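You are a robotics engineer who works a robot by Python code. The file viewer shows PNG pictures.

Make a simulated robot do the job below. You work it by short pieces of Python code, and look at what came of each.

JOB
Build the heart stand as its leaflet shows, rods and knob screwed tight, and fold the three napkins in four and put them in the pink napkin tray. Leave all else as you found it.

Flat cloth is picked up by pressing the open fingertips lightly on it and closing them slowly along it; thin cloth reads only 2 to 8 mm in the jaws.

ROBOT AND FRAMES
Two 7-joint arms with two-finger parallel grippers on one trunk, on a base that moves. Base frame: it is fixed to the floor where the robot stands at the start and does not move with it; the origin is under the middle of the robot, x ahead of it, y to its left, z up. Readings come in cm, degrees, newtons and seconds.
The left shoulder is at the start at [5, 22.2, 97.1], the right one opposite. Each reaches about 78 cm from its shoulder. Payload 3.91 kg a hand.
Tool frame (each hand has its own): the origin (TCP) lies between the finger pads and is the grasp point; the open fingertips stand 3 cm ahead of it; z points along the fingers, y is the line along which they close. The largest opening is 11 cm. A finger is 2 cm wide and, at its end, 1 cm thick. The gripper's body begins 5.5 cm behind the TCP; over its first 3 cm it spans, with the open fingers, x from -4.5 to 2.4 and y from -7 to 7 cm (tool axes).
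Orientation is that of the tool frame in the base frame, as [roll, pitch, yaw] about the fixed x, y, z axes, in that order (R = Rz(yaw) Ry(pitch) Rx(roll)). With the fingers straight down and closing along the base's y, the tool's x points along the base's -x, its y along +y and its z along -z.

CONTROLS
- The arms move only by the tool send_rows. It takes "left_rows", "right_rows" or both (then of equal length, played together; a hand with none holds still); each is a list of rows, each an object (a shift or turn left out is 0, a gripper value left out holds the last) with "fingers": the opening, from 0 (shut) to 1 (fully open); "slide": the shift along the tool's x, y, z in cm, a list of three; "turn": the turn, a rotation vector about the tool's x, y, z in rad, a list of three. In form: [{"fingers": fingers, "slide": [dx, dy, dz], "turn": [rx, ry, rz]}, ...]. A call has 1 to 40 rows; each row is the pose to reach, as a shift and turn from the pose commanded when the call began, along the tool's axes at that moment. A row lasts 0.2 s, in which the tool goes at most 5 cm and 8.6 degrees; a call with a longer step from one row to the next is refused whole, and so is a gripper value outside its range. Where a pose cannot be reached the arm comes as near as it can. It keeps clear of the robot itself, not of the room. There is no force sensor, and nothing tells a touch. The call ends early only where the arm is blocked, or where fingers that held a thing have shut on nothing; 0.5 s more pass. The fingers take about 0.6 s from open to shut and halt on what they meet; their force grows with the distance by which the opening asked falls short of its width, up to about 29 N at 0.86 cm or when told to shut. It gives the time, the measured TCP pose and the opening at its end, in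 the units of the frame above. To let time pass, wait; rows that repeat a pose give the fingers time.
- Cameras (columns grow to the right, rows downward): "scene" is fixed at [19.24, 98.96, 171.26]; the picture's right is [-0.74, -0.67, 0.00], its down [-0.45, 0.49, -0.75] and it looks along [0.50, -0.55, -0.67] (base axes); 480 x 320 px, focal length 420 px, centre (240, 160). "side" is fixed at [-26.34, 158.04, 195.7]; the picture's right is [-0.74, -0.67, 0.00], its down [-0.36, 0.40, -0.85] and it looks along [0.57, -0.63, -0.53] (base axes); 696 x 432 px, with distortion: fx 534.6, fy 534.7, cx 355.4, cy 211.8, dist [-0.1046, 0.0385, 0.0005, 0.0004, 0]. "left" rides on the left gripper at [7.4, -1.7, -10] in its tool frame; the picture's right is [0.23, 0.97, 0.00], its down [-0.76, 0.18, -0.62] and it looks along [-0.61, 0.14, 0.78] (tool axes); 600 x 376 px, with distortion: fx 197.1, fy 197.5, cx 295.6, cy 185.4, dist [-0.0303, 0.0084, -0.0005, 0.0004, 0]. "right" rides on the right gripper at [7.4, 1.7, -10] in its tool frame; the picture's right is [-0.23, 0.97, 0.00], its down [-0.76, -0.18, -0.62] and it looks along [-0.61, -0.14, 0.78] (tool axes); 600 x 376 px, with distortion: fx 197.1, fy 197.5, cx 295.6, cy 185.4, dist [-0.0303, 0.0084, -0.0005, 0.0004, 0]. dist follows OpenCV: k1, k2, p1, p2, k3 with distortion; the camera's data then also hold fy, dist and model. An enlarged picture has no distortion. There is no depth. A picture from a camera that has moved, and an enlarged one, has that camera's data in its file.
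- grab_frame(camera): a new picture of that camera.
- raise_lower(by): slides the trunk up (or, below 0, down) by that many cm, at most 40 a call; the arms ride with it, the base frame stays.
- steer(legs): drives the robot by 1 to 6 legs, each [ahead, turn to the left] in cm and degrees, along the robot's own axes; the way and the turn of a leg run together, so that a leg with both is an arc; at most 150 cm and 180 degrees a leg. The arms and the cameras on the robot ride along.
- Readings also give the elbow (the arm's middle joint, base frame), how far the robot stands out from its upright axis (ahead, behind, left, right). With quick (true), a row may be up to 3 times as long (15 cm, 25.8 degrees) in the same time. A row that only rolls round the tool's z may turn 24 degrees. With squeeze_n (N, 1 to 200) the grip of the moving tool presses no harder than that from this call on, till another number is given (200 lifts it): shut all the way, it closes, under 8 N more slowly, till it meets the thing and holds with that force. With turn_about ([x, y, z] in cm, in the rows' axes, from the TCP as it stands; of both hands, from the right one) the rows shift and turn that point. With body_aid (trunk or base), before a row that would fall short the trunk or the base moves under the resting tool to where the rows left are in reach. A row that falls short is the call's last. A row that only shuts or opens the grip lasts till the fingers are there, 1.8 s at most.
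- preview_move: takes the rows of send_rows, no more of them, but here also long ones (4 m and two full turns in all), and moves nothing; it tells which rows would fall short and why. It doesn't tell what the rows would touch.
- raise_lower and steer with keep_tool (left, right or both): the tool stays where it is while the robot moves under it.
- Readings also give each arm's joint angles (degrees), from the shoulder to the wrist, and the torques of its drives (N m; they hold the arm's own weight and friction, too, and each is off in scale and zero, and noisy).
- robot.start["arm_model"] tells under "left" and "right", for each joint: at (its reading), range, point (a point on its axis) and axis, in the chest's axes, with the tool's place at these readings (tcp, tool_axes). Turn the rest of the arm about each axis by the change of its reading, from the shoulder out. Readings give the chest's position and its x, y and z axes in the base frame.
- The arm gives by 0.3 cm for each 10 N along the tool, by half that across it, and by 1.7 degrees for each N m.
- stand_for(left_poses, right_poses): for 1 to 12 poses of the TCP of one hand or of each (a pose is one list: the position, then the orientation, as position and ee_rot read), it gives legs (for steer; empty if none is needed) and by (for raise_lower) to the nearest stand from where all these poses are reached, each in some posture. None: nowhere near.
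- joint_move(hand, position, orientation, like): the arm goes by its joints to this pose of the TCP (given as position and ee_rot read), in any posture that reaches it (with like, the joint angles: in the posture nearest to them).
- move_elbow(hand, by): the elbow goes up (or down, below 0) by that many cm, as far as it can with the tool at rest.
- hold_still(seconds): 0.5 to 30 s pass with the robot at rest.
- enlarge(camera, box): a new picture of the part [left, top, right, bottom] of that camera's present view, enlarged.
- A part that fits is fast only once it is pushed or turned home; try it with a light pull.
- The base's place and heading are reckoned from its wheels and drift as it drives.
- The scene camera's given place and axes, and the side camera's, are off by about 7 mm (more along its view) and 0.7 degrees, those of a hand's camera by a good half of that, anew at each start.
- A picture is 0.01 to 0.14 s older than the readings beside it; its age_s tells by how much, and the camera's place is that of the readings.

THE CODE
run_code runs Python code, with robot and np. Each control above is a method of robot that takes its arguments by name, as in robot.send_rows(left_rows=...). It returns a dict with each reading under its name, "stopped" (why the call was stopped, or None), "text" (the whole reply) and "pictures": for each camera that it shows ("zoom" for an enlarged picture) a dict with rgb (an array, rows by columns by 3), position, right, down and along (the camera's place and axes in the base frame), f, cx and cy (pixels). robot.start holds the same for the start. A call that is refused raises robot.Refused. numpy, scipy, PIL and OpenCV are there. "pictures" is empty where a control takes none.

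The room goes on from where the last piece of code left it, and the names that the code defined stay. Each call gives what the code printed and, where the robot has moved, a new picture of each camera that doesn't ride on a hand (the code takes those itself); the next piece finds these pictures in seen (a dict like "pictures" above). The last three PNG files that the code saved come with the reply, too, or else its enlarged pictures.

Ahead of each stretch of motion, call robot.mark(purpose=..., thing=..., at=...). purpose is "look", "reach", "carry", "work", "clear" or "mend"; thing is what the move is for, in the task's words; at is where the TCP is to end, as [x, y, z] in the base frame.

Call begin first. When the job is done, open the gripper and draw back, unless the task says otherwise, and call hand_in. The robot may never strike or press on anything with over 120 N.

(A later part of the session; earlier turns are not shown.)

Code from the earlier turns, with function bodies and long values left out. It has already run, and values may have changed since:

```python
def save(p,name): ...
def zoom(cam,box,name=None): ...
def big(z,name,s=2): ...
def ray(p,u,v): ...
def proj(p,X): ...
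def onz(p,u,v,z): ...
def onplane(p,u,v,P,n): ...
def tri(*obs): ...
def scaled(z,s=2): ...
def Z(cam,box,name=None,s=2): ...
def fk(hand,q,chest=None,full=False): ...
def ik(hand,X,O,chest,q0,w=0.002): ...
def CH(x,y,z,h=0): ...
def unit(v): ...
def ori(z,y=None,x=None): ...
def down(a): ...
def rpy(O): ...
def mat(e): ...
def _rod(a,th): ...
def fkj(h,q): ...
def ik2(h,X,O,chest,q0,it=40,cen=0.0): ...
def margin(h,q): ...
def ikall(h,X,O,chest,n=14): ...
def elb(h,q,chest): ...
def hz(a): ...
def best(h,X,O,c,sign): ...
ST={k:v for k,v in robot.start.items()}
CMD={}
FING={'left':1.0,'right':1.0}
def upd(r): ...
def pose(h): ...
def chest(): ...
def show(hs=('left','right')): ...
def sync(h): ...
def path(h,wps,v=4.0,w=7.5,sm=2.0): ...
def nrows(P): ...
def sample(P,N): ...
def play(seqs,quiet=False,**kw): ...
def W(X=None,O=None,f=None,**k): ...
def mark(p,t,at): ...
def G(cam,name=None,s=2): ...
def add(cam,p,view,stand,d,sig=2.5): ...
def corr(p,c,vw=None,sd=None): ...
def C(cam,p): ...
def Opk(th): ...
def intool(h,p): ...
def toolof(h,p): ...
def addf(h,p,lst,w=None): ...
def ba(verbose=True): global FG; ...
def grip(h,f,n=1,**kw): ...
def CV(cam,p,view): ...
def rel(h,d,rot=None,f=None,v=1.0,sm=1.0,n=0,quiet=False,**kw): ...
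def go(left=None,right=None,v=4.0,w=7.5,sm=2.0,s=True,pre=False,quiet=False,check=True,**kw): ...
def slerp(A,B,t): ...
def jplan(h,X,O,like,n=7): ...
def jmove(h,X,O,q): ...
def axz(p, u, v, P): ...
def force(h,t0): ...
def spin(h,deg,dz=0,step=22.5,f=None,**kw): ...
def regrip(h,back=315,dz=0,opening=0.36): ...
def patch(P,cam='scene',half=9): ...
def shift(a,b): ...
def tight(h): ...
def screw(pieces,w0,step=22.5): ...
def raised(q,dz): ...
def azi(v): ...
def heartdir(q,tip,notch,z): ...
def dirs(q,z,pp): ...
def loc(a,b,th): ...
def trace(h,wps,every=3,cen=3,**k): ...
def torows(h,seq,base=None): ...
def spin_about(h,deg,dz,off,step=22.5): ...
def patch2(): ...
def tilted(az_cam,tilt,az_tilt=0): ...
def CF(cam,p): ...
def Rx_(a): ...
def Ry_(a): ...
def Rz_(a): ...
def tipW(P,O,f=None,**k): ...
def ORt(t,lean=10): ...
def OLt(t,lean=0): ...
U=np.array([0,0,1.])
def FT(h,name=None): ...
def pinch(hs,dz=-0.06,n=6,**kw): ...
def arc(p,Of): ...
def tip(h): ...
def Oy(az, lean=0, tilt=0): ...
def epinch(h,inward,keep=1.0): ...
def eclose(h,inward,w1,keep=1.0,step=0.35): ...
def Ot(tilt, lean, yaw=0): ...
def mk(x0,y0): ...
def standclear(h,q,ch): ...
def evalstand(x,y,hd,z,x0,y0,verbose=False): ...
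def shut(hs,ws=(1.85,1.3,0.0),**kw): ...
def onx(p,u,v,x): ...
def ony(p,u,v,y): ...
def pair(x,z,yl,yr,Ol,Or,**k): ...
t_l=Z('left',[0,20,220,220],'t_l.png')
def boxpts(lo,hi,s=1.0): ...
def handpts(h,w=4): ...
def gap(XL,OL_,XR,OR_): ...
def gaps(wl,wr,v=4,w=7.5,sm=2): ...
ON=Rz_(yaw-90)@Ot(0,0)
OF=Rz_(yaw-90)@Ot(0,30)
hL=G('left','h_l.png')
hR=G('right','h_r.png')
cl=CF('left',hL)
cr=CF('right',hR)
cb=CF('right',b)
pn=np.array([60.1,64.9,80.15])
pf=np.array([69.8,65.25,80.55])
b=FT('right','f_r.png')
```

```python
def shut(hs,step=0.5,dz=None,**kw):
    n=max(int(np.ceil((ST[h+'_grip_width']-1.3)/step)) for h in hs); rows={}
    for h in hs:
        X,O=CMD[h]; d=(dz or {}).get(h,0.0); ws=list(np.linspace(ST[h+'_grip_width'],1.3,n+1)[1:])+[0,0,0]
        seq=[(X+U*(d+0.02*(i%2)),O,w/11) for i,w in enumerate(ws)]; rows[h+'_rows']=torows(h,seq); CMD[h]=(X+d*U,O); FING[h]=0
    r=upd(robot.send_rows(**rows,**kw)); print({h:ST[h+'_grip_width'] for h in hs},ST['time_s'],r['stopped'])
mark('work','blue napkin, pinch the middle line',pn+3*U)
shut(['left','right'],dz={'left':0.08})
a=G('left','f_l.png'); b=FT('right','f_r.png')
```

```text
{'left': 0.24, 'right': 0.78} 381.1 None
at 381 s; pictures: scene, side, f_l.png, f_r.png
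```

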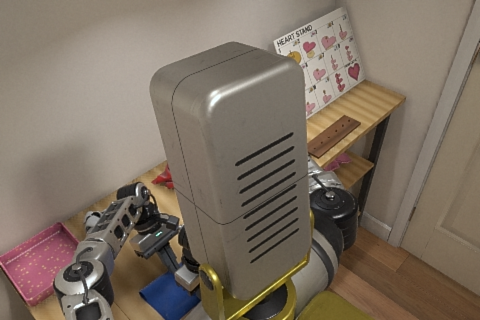

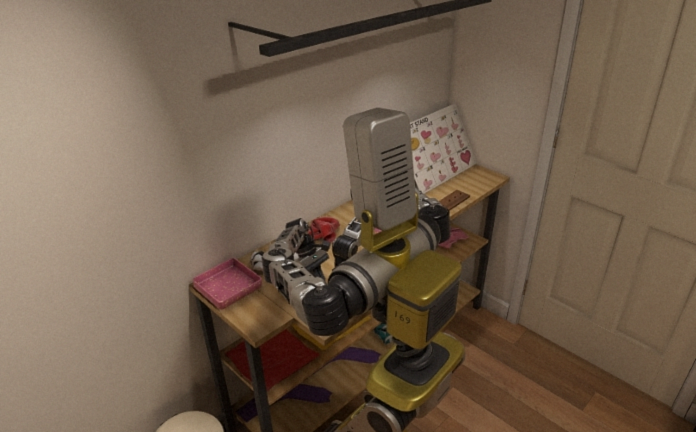

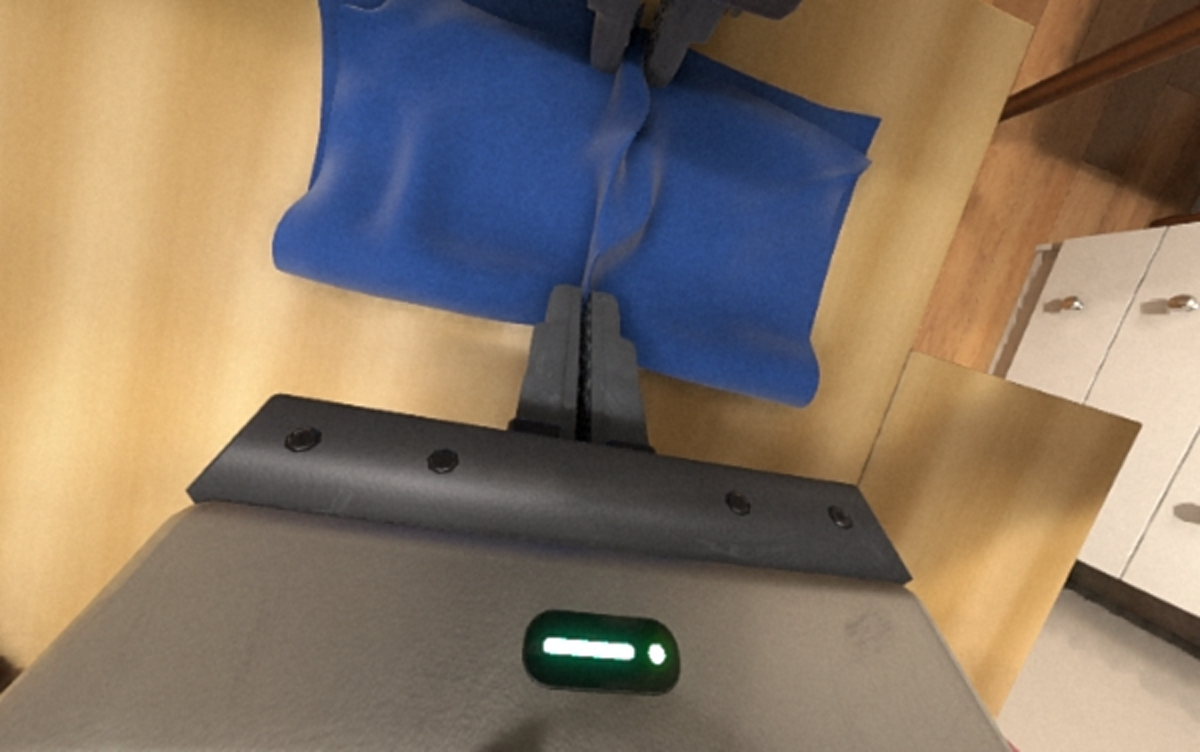

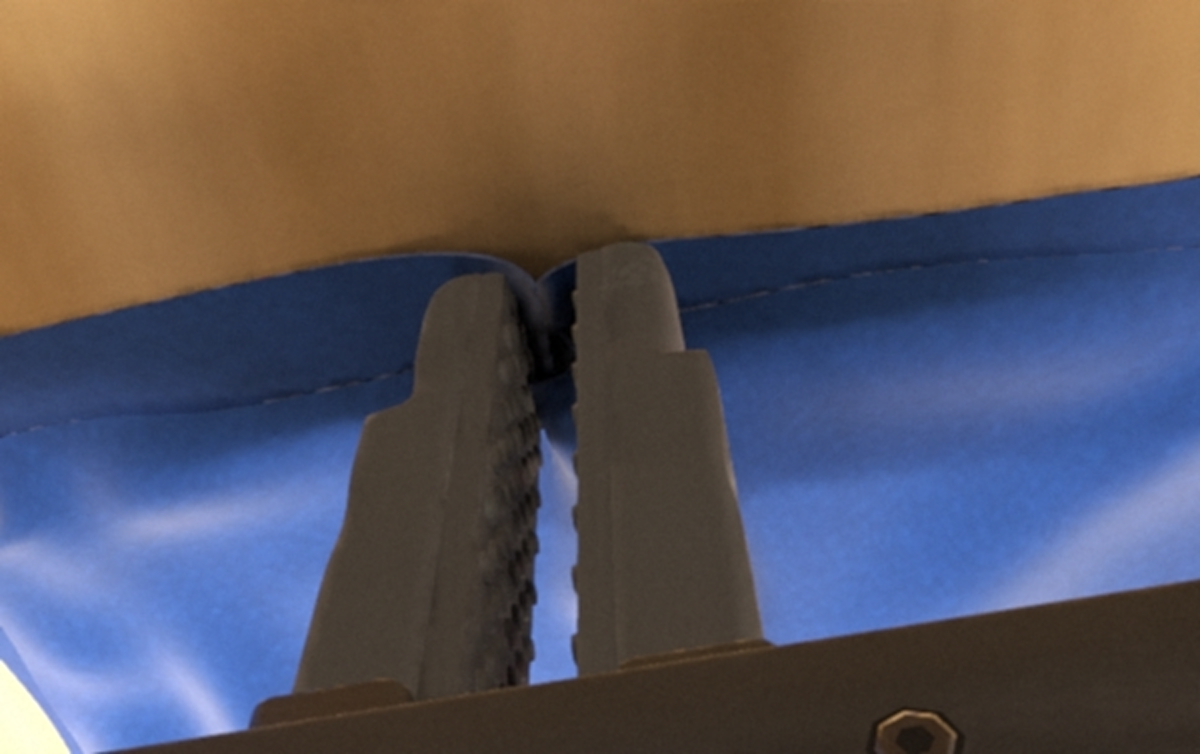

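```python
mark('work','blue napkin, second fold (lift the middle line)',pn+16*U)
go(left=[tipW(pf+3*U,OF,v=1.3),tipW(pf+[0.1,0,7],OF,v=2)],right=[tipW(pn+3*U,ON,v=1.3),tipW(pn+7*U,ON,v=2)],sm=1,s=False)
a=G('left','f_l.png'); b=G('right','f_r.png'); d=Z('scene',[110,210,230,320],'s_bl.png')
```

```text
left [71.4, 65.32, 90.18] [-179.6, -29.9, -178.2] w 0.24 q [82.6, -13.7, -94.2, 48.0, -67.4, 97.8, -118.6] tq [14.17, 0.03, 3.48, -1.2, 0.4, 0.27, -0.08] elb [64.5, 89.3, 110.1]
right [60.1, 64.87, 90.19] [179.9, 0.0, -177.7] w 0.75 q [89.4, 39.2, -100.9, 136.0, 81.6, -82.4, 98.0] tq [8.18, -1.52, 5.27, 0.95, 0.18, 0.0, -0.04] elb [63.3, 36.4, 113.2]
t 382.8 stopped None base [32.07, 74.83, 2.7] chest [32.04, 74.39, 113.85]
left err [0.   0.02 0.03] [-0.34 -0.11 -0.  ]
right err [ 0.   -0.03  0.04] [0.1 0.  0.3]
at 383 s; pictures: scene, side, f_l.png, f_r.png, s_bl.png
```

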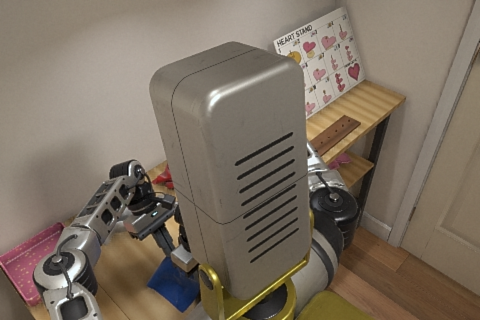

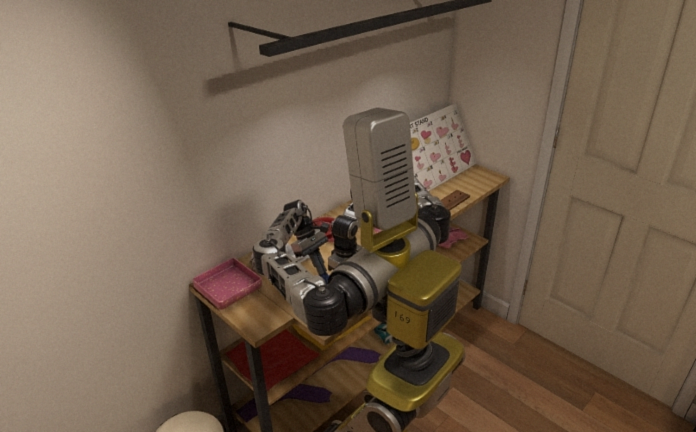

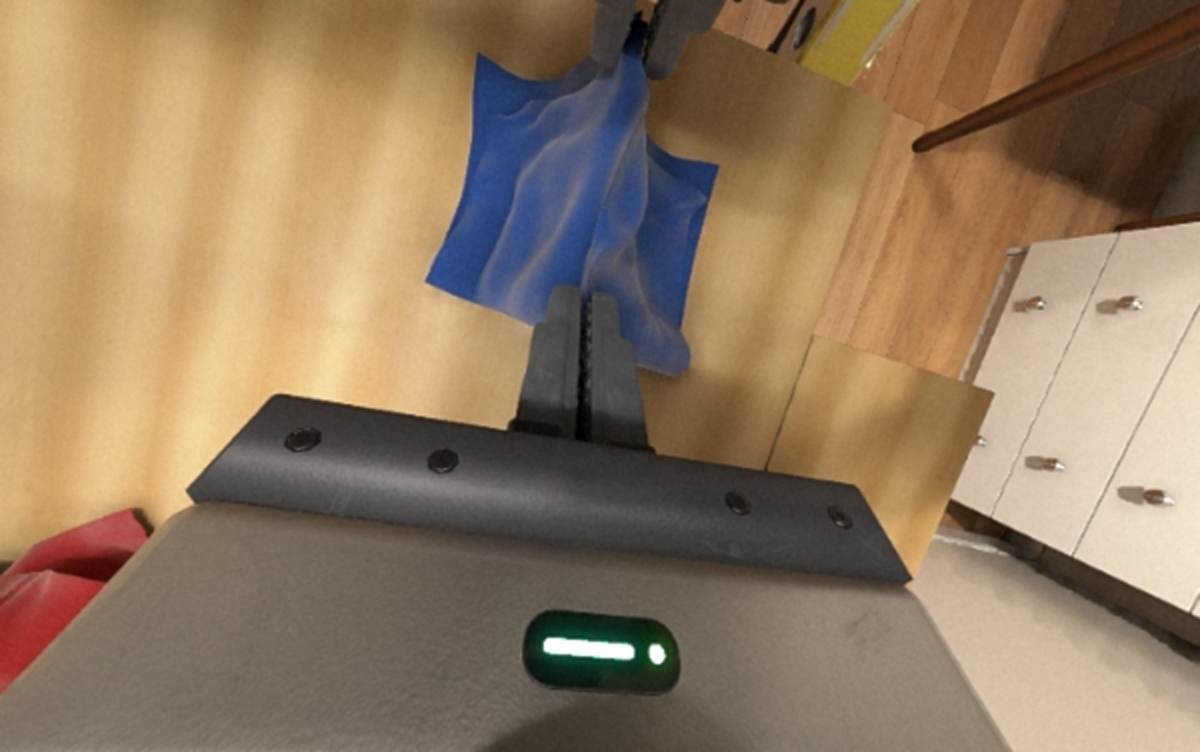

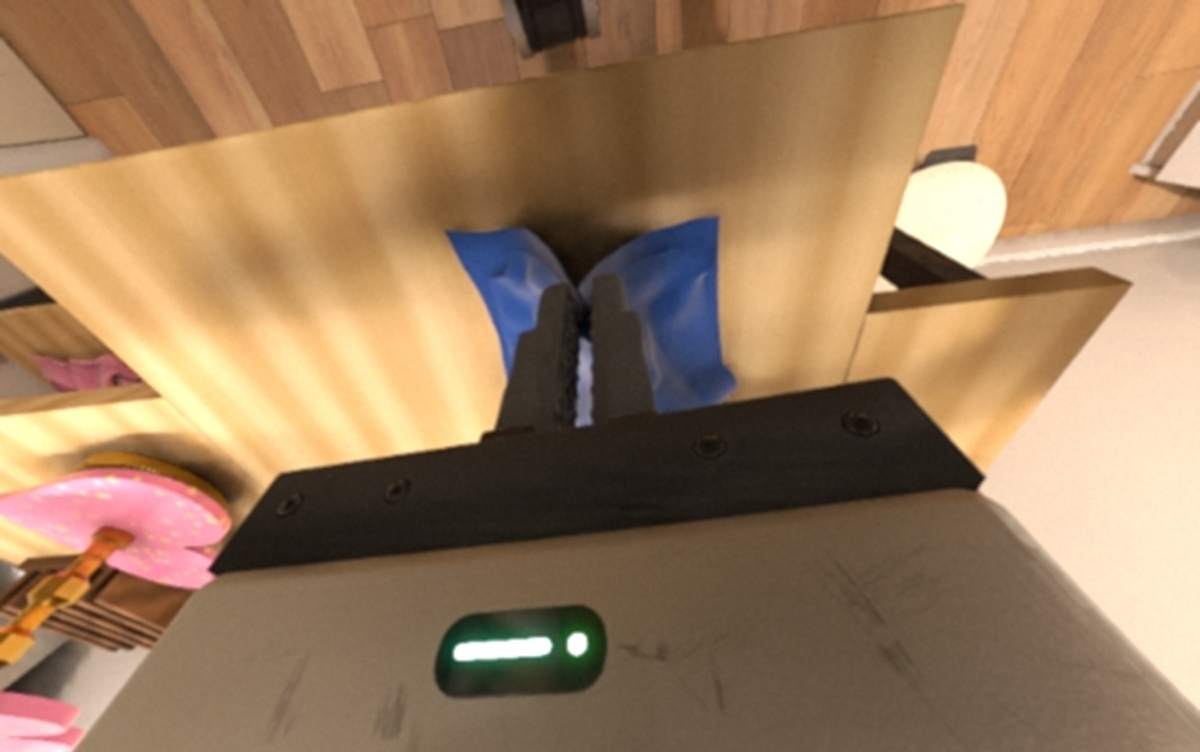

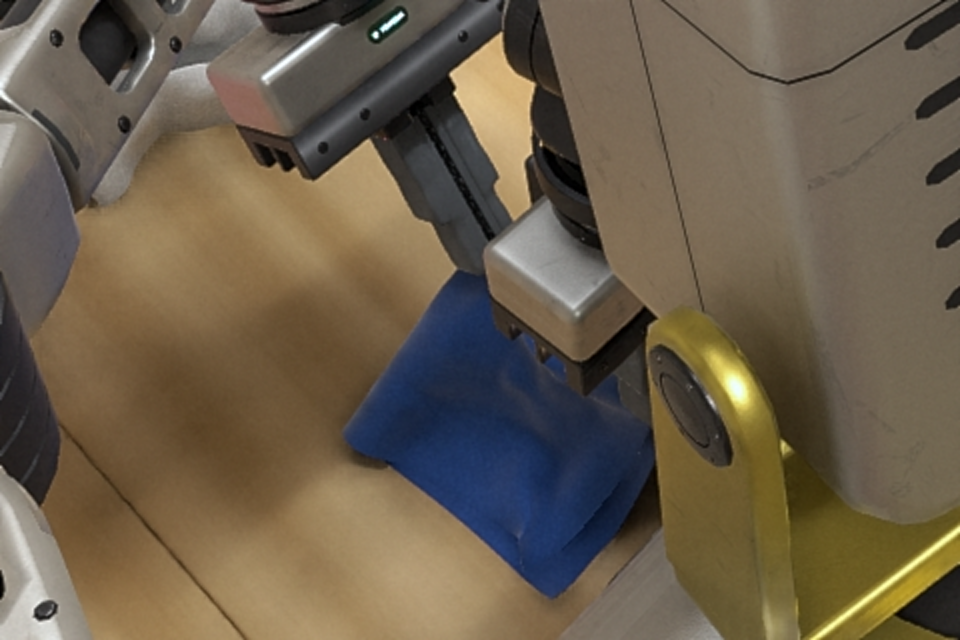

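```python
ct=CF('left',t_l)
for n,(u,v,z) in {'nr':(748,298,83.4),'fr':(36,112,83.4),'fl':(312,600,83.4),'nl':(768,688,83.4),'ffr':(176,156,80.45),'ffl':(380,568,80.45),'out_nr':(795,275,80.15),'out_nl':(803,655,80.15),'out_fr':(175,86,80.15)}.items(): print(n,onz(ct,u,v,z).round(2))
def setpair(psi):
    global PR
    (XL,OL_),(XR,OR_)=CMD['left'],CMD['right']; tl,tr=XL+3*OL_[:,2],XR+3*OR_[:,2]; M=(tl+tr)/2; M[2]=tr[2]; R0=Rz_(psi)
    PR={'left':(R0.T@(tl-M),R0.T@OL_),'right':(R0.T@(tr-M),R0.T@OR_)}; return M
def pairW(M,psi,tau,f=None,**k):
    R=Rz_(psi)@Ry_(-tau); return {h:tipW(np.array(M)+R@PR[h][0],R@PR[h][1],f,**k) for h in PR}
def pairpath(keys,sub=3):
    """keys: (M,psi,tau,rows)"""
    out=[]; prev=np.r_[PS]
    for M,psi,tau,n in keys:
        cur=np.r_[M,psi,tau]
        for s_ in np.linspace(0,1,sub+1)[1:]:
            c_=prev+(cur-prev)*s_; out.append(pairW(c_[:3],c_[3],c_[4],n=n/sub,v=99,w=99))
        prev=cur
    return [o['left'] for o in out],[o['right'] for o in out],prev
M=setpair(-88); PS=np.r_[M,-88,0]; print(M,PR['left'][0])
keys=[([65.5,65.5,94],-86,0,3),([72,71,97.5],-55,5,5),([85,81,97],-15,25,6),([97,84.8,95.5],-3,40,4)]
wl,wr,_=pairpath(keys+[([100,84.7,91],-3,40,3),([91,85.2,82],-3,48,6)])
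trace('left',wl); trace('right',wr); go(left=wl,right=wr,pre=True)
```

```text
nr [86.3  77.51 83.4 ]
fr [102.62  77.11  83.4 ]
fl [103.25  92.58  83.4 ]
nl [87.18 93.34 83.4 ]
ffr [103.08  78.48  80.45]
ffl [103.44  93.25  80.45]
out_nr [86.28 77.69 80.15]
out_nl [87.06 94.41 80.15]
out_fr [102.46  76.69  80.15]
[65.   65.08 87.15] [-0.   4.9  0.4]
1 [71.45 65.38 90.81] [  84.  -13.  -94.   48.  -66.   98. -118.] 0.0 [ 65.  89. 111.]
4 [72.17 66.4  96.56] [  91.  -10.  -93.   52.  -60.  100. -113.] 0.0 [ 65.  91. 114.]
7 [75.21 71.39 99.09] [  94.    4.  -93.   62.  -56.   93. -102.] 0.0 [ 66.  98. 116.]
10 [ 78.61  77.21 100.38] [ 95.  19. -93.  72. -55.  82. -92.] 0.0 [ 64. 106. 116.]
13 [ 82.85  83.69 100.01] [ 94.  34. -93.  82. -61.  67. -84.] 0.0 [ 61. 113. 116.]
16 [87.92 88.5  99.25] [ 92.  41. -94.  84. -69.  51. -77.] 0.0 [ 59. 116. 115.]
19 [94.99 91.04 97.51] [ 87.  38. -92.  72. -74.  40. -81.] 0.0 [ 60. 115. 113.]
22 [97.7  91.23 93.28] [ 81.  32. -90.  61. -72.  37. -90.] 0.0 [ 61. 112. 110.]
25 [93.75 91.45 88.65] [ 77.  39. -94.  75. -80.  25. -84.] 0.0 [ 59. 115. 108.]
28 [89.54 91.69 84.43] [  73.   45. -100.   84.  -98.   13.  -69.] 0.0 [ 56. 117. 107.]
29 [89.11 91.71 84.  ] [  72.   45. -100.   85. -101.   12.  -66.] 0.0 [ 56. 118. 107.]
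1 [60.15 64.9  90.81] [  90.   39. -100.  136.   83.  -83.   98.] 0.0 [ 63.  36. 114.]
4 [60.94 65.3  96.56] [ 99.  39. -95. 135.  96. -86.  93.] 0.0 [ 63.  37. 117.]
7 [64.83 67.06 99.1 ] [103.  33. -94. 124. 100. -89.  71.] 0.0 [ 64.  39. 119.]
10 [ 70.23  69.74 100.38] [106.  25. -96. 112.  97. -91.  47.] 0.0 [ 66.  43. 121.]
13 [ 77.53  73.81 100.01] [ 106.   14. -101.   97.   88.  -88.   23.] 0.0 [ 67.  49. 122.]
16 [85.58 77.45 99.25] [ 104.    6. -105.   81.   77.  -79.    2.] 0.0 [ 67.  52. 121.]
19 [94.24 79.76 97.52] [  98.   -1. -107.   62.   66.  -67.  -12.] 0.0 [ 68.  56. 117.]
22 [97.11 79.94 93.29] [  91.   -5. -107.   50.   62.  -61.  -16.] 0.0 [ 67.  58. 114.]
25 [93.17 80.16 88.66] [  87.   -1. -110.   64.   49.  -63.   -0.] 0.0 [ 68.  56. 112.]
28 [88.95 80.4  84.44] [  82.    0. -112.   73.   36.  -68.   12.] 0.0 [ 67.  56. 109.]
29 [88.52 80.42 84.01] [  80.    0. -112.   73.   34.  -69.   13.] 0.0 [ 67.  56. 108.]
29 rows: every row is in reach
at 383 s; pictures: scene, side
```

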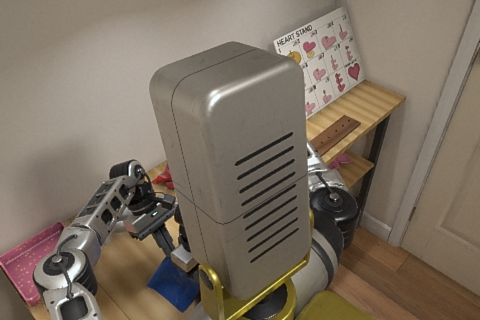

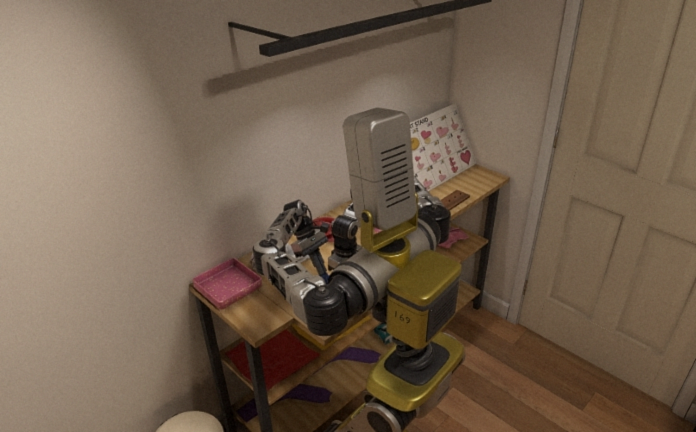

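```python
keys=[([65.5,65.5,94],-86,0,3.5),([72,71,97.5],-55,5,5),([85,81,97],-15,25,6),([96,85,96],-2.5,38,4.5)]
wl,wr,PSn=pairpath(keys)
mark('carry','blue napkin to the pink napkin tray',[95,85,98])
go(left=wl,right=wr,s=False); PS=PSn
a=G('left','f_l.png'); b=G('right','f_r.png'); d=Z('scene',[0,170,150,320],'s_bl.png')
```

```text
left [94.41, 91.49, 98.44] [-137.9, -23.0, -112.1] w 0.24 q [83.9, 38.9, -84.6, 74.5, -81.4, 44.8, -76.3] tq [14.79, 0.66, 5.31, -1.46, 0.24, -0.91, -0.11] elb [59.3, 115.2, 111.5]
right [93.94, 80.08, 98.36] [-142.1, -0.1, -92.6] w 0.21 q [96.2, -0.2, -102.0, 61.5, 64.5, -69.4, -14.9] tq [14.34, 0.18, 5.19, -1.05, -0.58, 0.08, -0.03] elb [67.6, 56.0, 116.7]
t 387.5 stopped None base [32.07, 74.83, 2.7] chest [32.03, 74.39, 113.88]
left err [-0.02  0.01  0.08] [ 0.17 -0.11 -0.01]
right err [-0.   -0.1  -0.01] [-0.1  0.1 -0.1]
at 388 s; pictures: scene, side, f_l.png, f_r.png, s_bl.png
```

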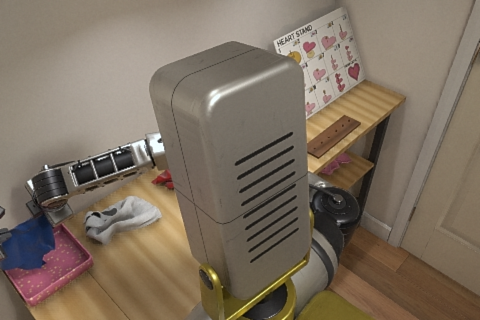

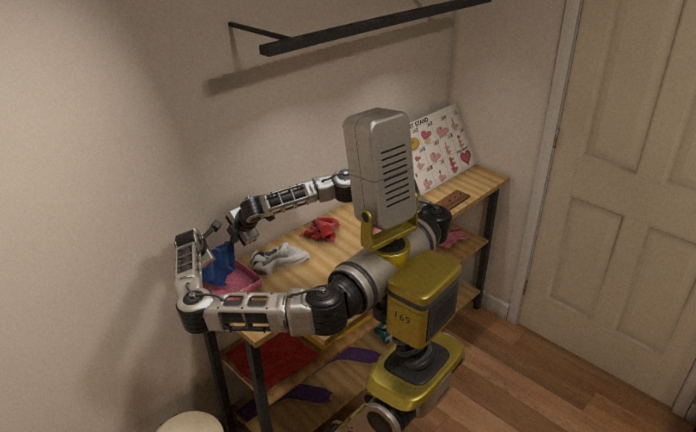

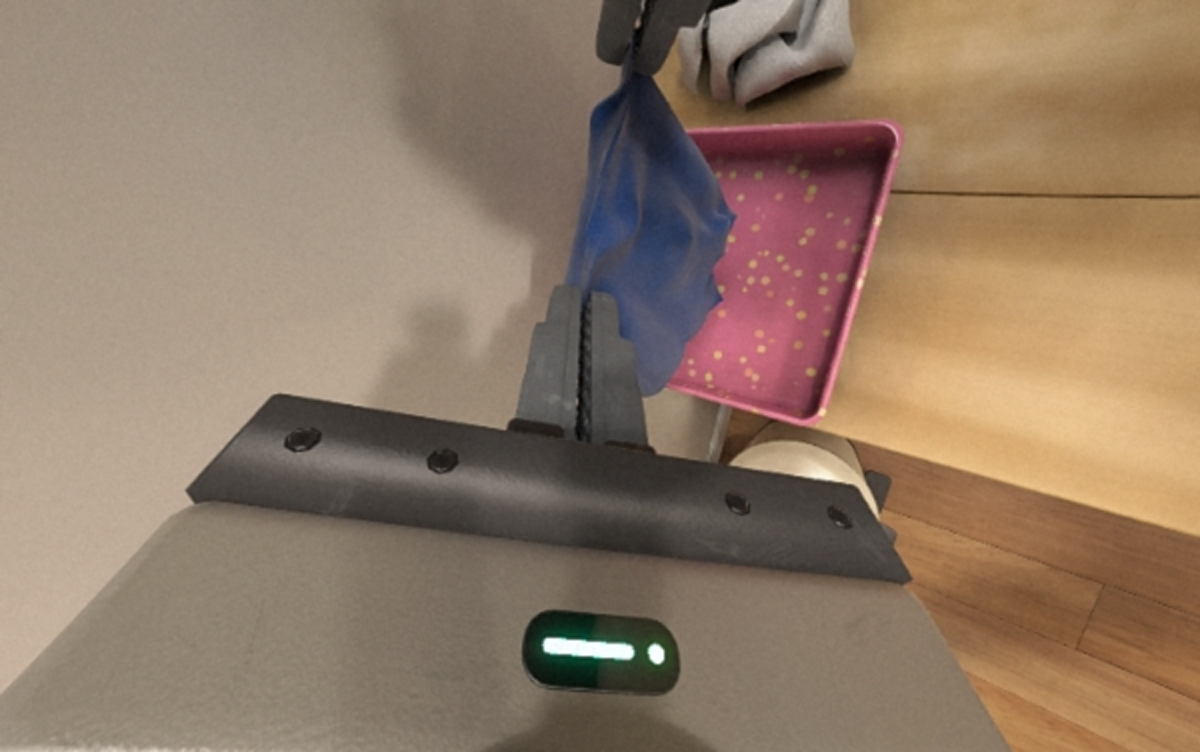

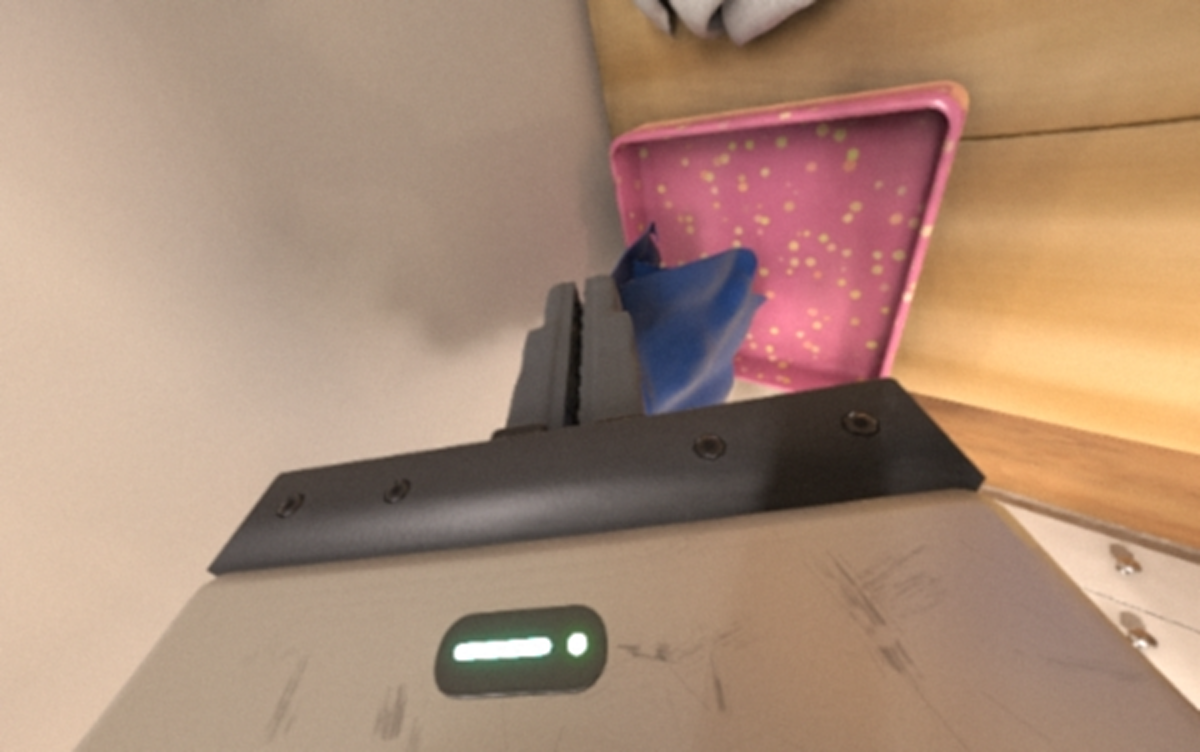

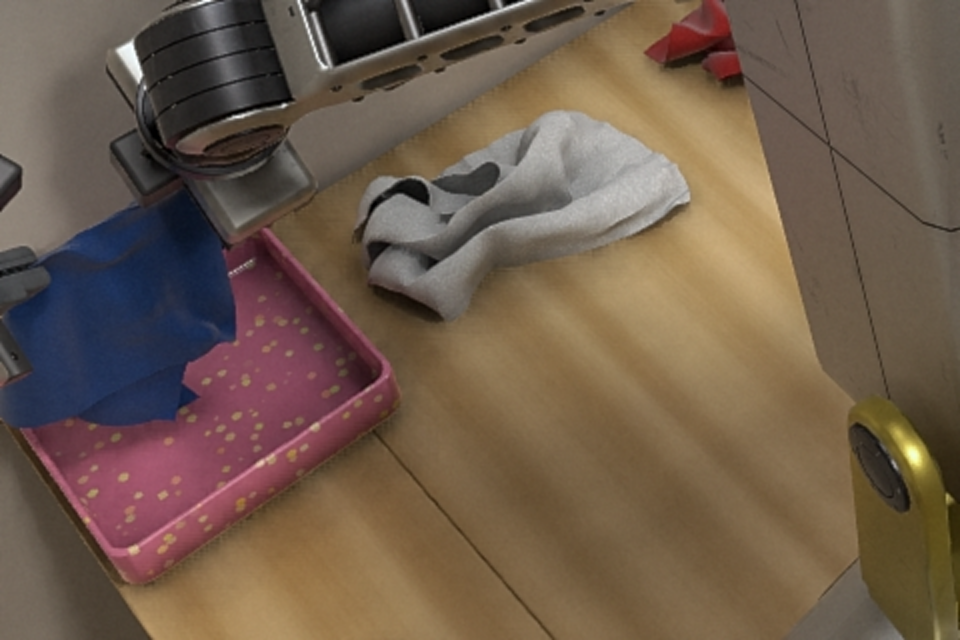

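```python
a=Z('left',[260,0,400,210],'f_l.png'); b=Z('right',[280,90,420,220],'f_r.png'); d=Z('side',[180,220,280,310],'s_bl.png')
```

```text
at 388 s; pictures: f_l.png, f_r.png, s_bl.png
```

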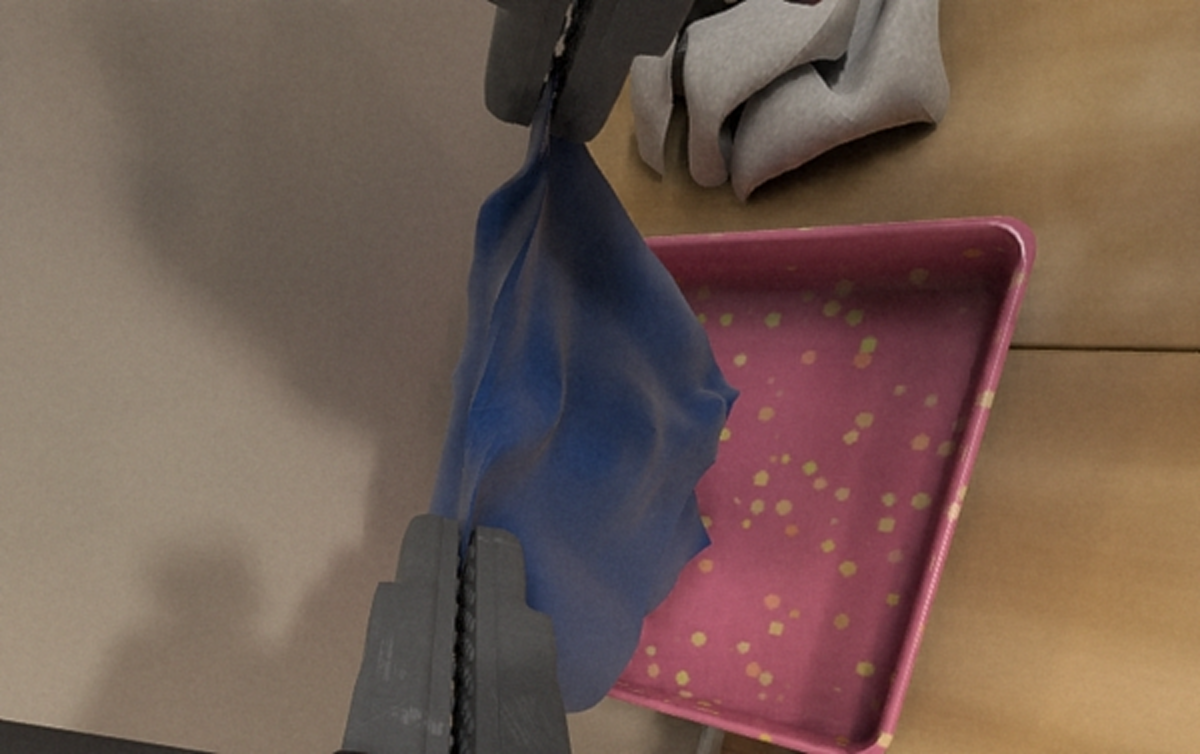

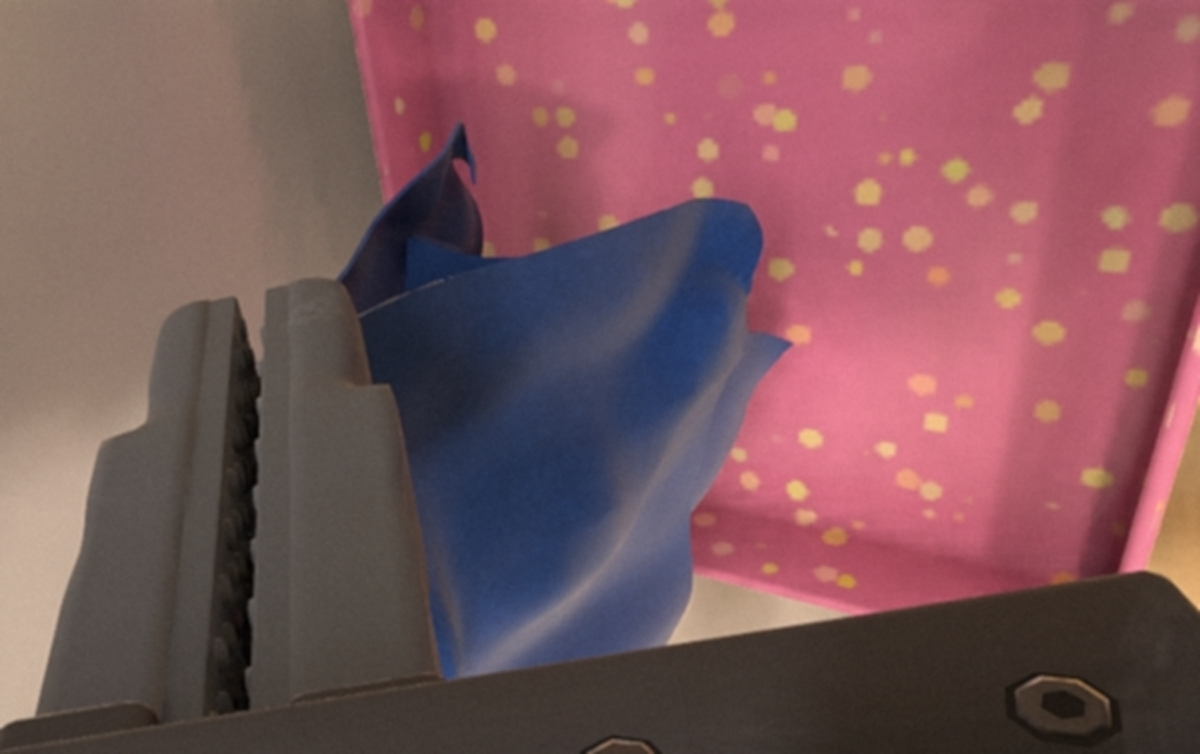

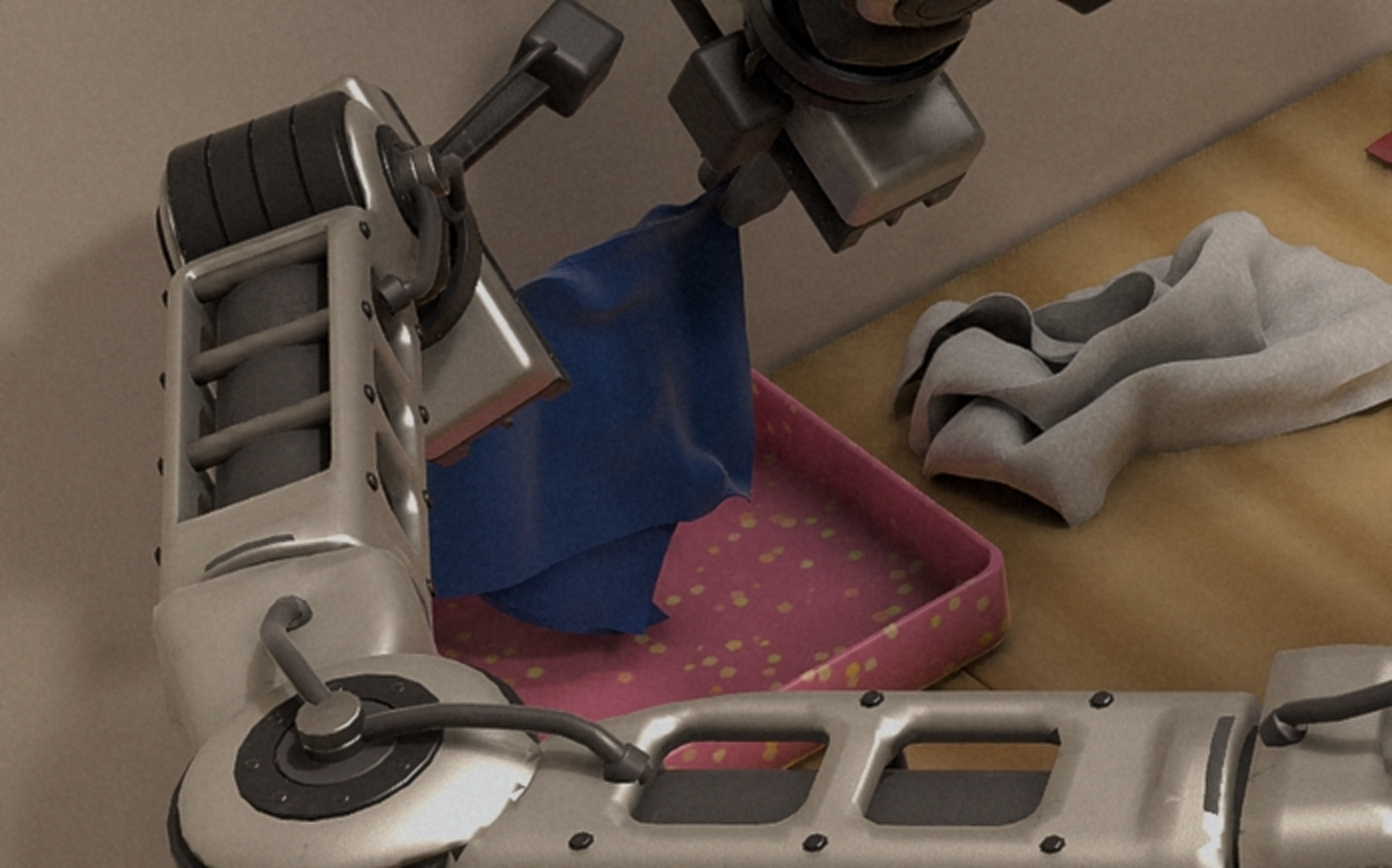

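```python
ca=CF('left',a); cb=CF('right',b); cd=CF('side',d)
print('outer near',tri((ca,738,390),(cd,750,498)))
print('inner near',tri((ca,710,543),(cb,793,345)),tri((ca,710,543),(cd,668,618)))
print('inner far',tri((cb,408,238),(cd,645,633)))
print('outer far', onx(cb,460,125,97.5),onx(cb,460,125,98.5))
print(tip('left'),tip('right'))
```

```text
outer near (array([93.18, 82.95, 86.02]), array([0.03, 0.03]))
inner near (array([93.98, 87.44, 82.18]), array([0.01, 0.01])) (array([93.55, 87.12, 82.99]), array([0.46, 0.46]))
inner far (array([101.9 ,  84.87,  79.48]), array([3.38, 3.38]))
outer far [97.5  79.88 88.38] [98.5  80.44 86.93]
[95.95 89.93 96.39] [95.78 79.99 95.99]
at 388 s; pictures: none, as the robot has not moved
```

```python
keys=[([92,84,99.5],-5,33,2),([84,80,100],-18,22,3),([72,70,99],-60,5,6),([65.5,65.5,95],-88,0,5)]
wl,wr,PSn=pairpath(keys)
mark('mend','blue napkin, back to the table after its inner layer slipped',[60.5,65,98])
go(left=wl,right=wr,s=False); PS=PSn
a=G('left','f_l.png'); b=G('right','f_r.png'); d=Z('scene',[110,210,230,320],'s_bl.png')
```

```text
left [71.98, 65.73, 97.99] [179.9, -29.9, -177.7] w 0.24 q [90.7, -12.9, -90.0, 49.0, -62.7, 104.3, -115.3] tq [14.5, 0.95, 3.72, -1.15, 0.54, 0.22, -0.07] elb [64.9, 89.7, 114.3]
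right [60.55, 65.29, 98.01] [179.6, -0.1, -178.2] w 0.21 q [99.7, 39.2, -92.1, 135.3, 98.3, -87.1, 96.8] tq [8.24, -0.77, 5.29, -0.31, 0.19, -0.05, -0.02] elb [63.0, 36.4, 118.0]
t 392.3 stopped None base [32.07, 74.83, 2.7] chest [32.04, 74.4, 113.94]
left err [ 0.08  0.   -0.01] [ 0.09 -0.1   0.25]
right err [-0.05 -0.03  0.01] [ 0.4   0.11 -0.2 ]
at 393 s; pictures: scene, side, f_l.png, f_r.png, s_bl.png
```

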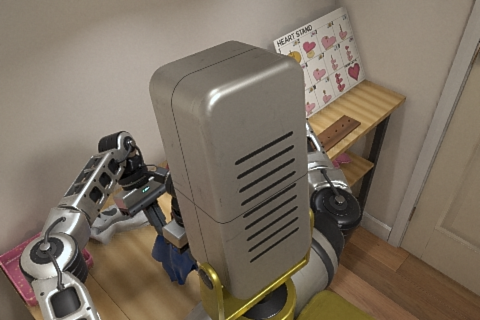

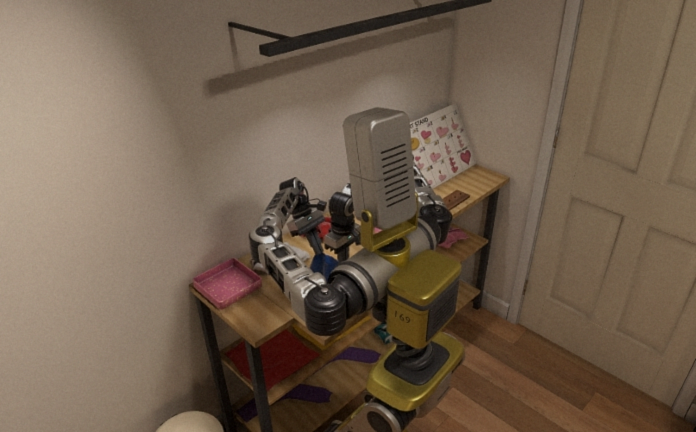

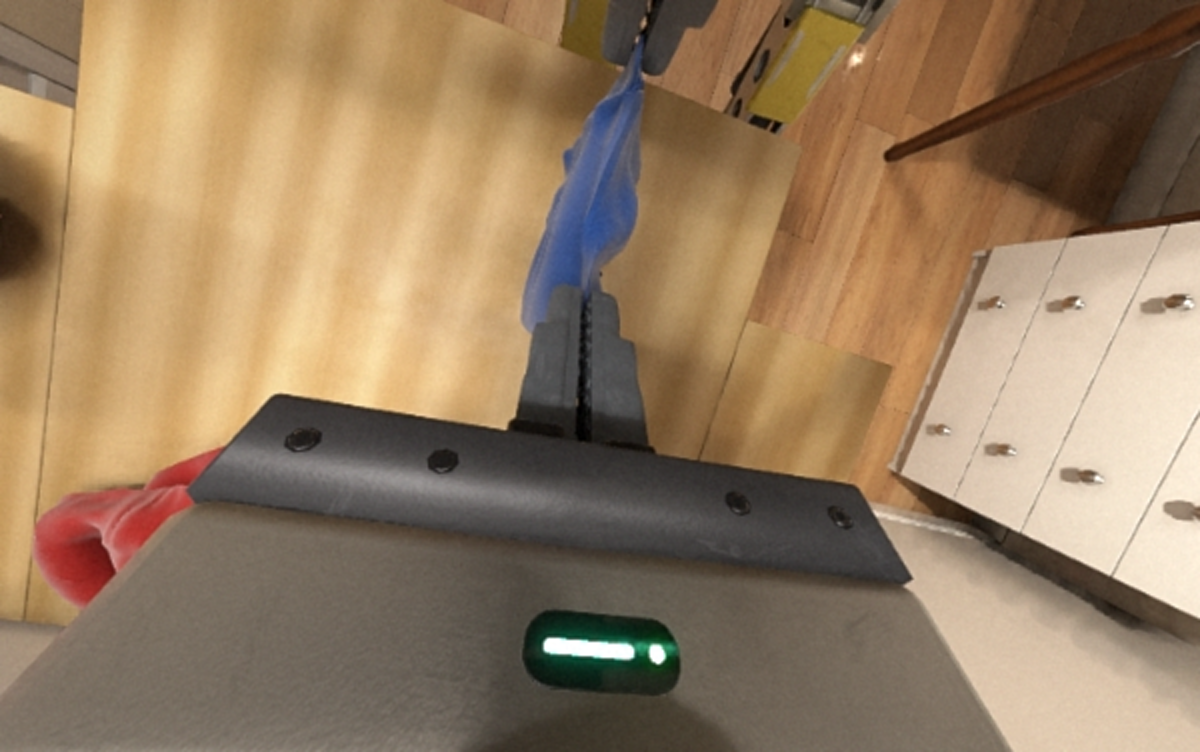

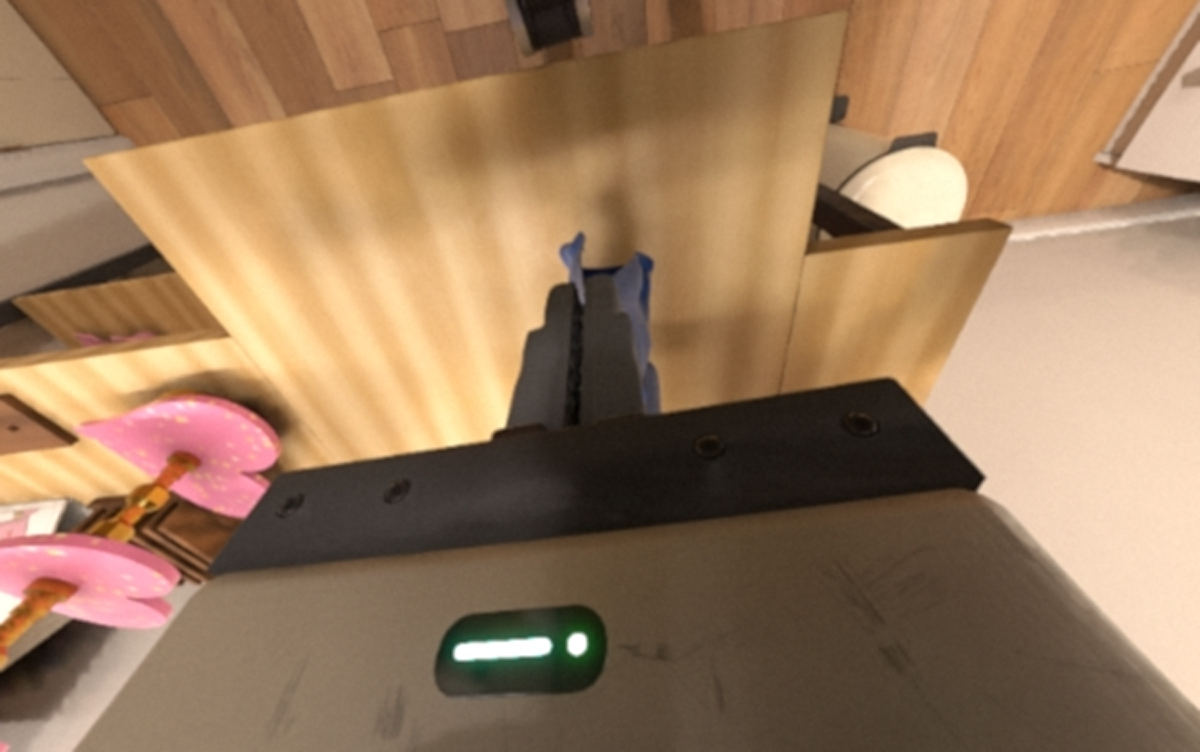

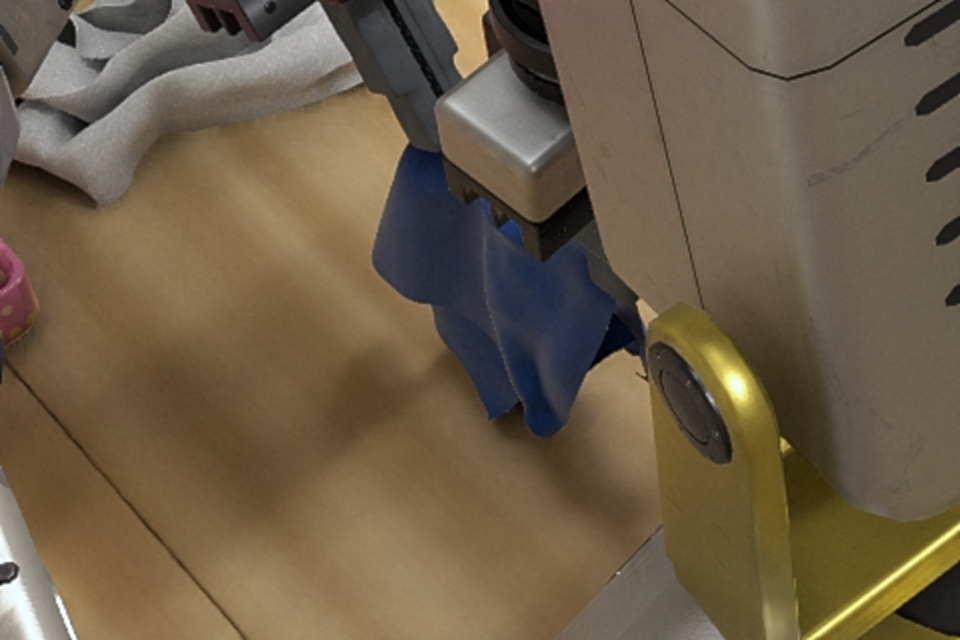

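```python
wl,wr,PSn=pairpath([([65.5,65.5,91],-88,0,2),([65.5,65.5,86.5],-88,0,3)],sub=1)
mark('mend','blue napkin, spread it on the table',[60.5,65,89])
go(left=wl,right=wr,s=False,sm=1); PS=PSn
a=G('left','f_l.png'); b=G('right','f_r.png'); d=Z('scene',[110,210,230,320],'s_bl.png')
```

```text
left [71.92, 65.74, 89.45] [179.8, -29.9, -177.6] w 0.24 q [82.0, -14.0, -94.9, 46.0, -67.9, 97.8, -119.9] tq [13.77, -0.03, 3.1, -0.82, 0.41, 0.23, -0.08] elb [64.4, 89.1, 109.8]
right [60.57, 65.34, 89.5] [179.6, -0.1, -178.0] w 0.21 q [89.8, 38.0, -102.9, 134.4, 80.8, -80.5, 98.1] tq [8.19, -0.57, 5.36, 1.56, 0.1, -0.01, 0.0] elb [63.6, 36.9, 113.4]
t 394.4 stopped None base [32.07, 74.83, 2.7] chest [32.03, 74.4, 113.93]
left err [ 0.02  0.01 -0.05] [ 0.18 -0.09  0.3 ]
right err [-0.03  0.02  0.  ] [ 0.4   0.11 -0.  ]
at 394 s; pictures: scene, side, f_l.png, f_r.png, s_bl.png
```

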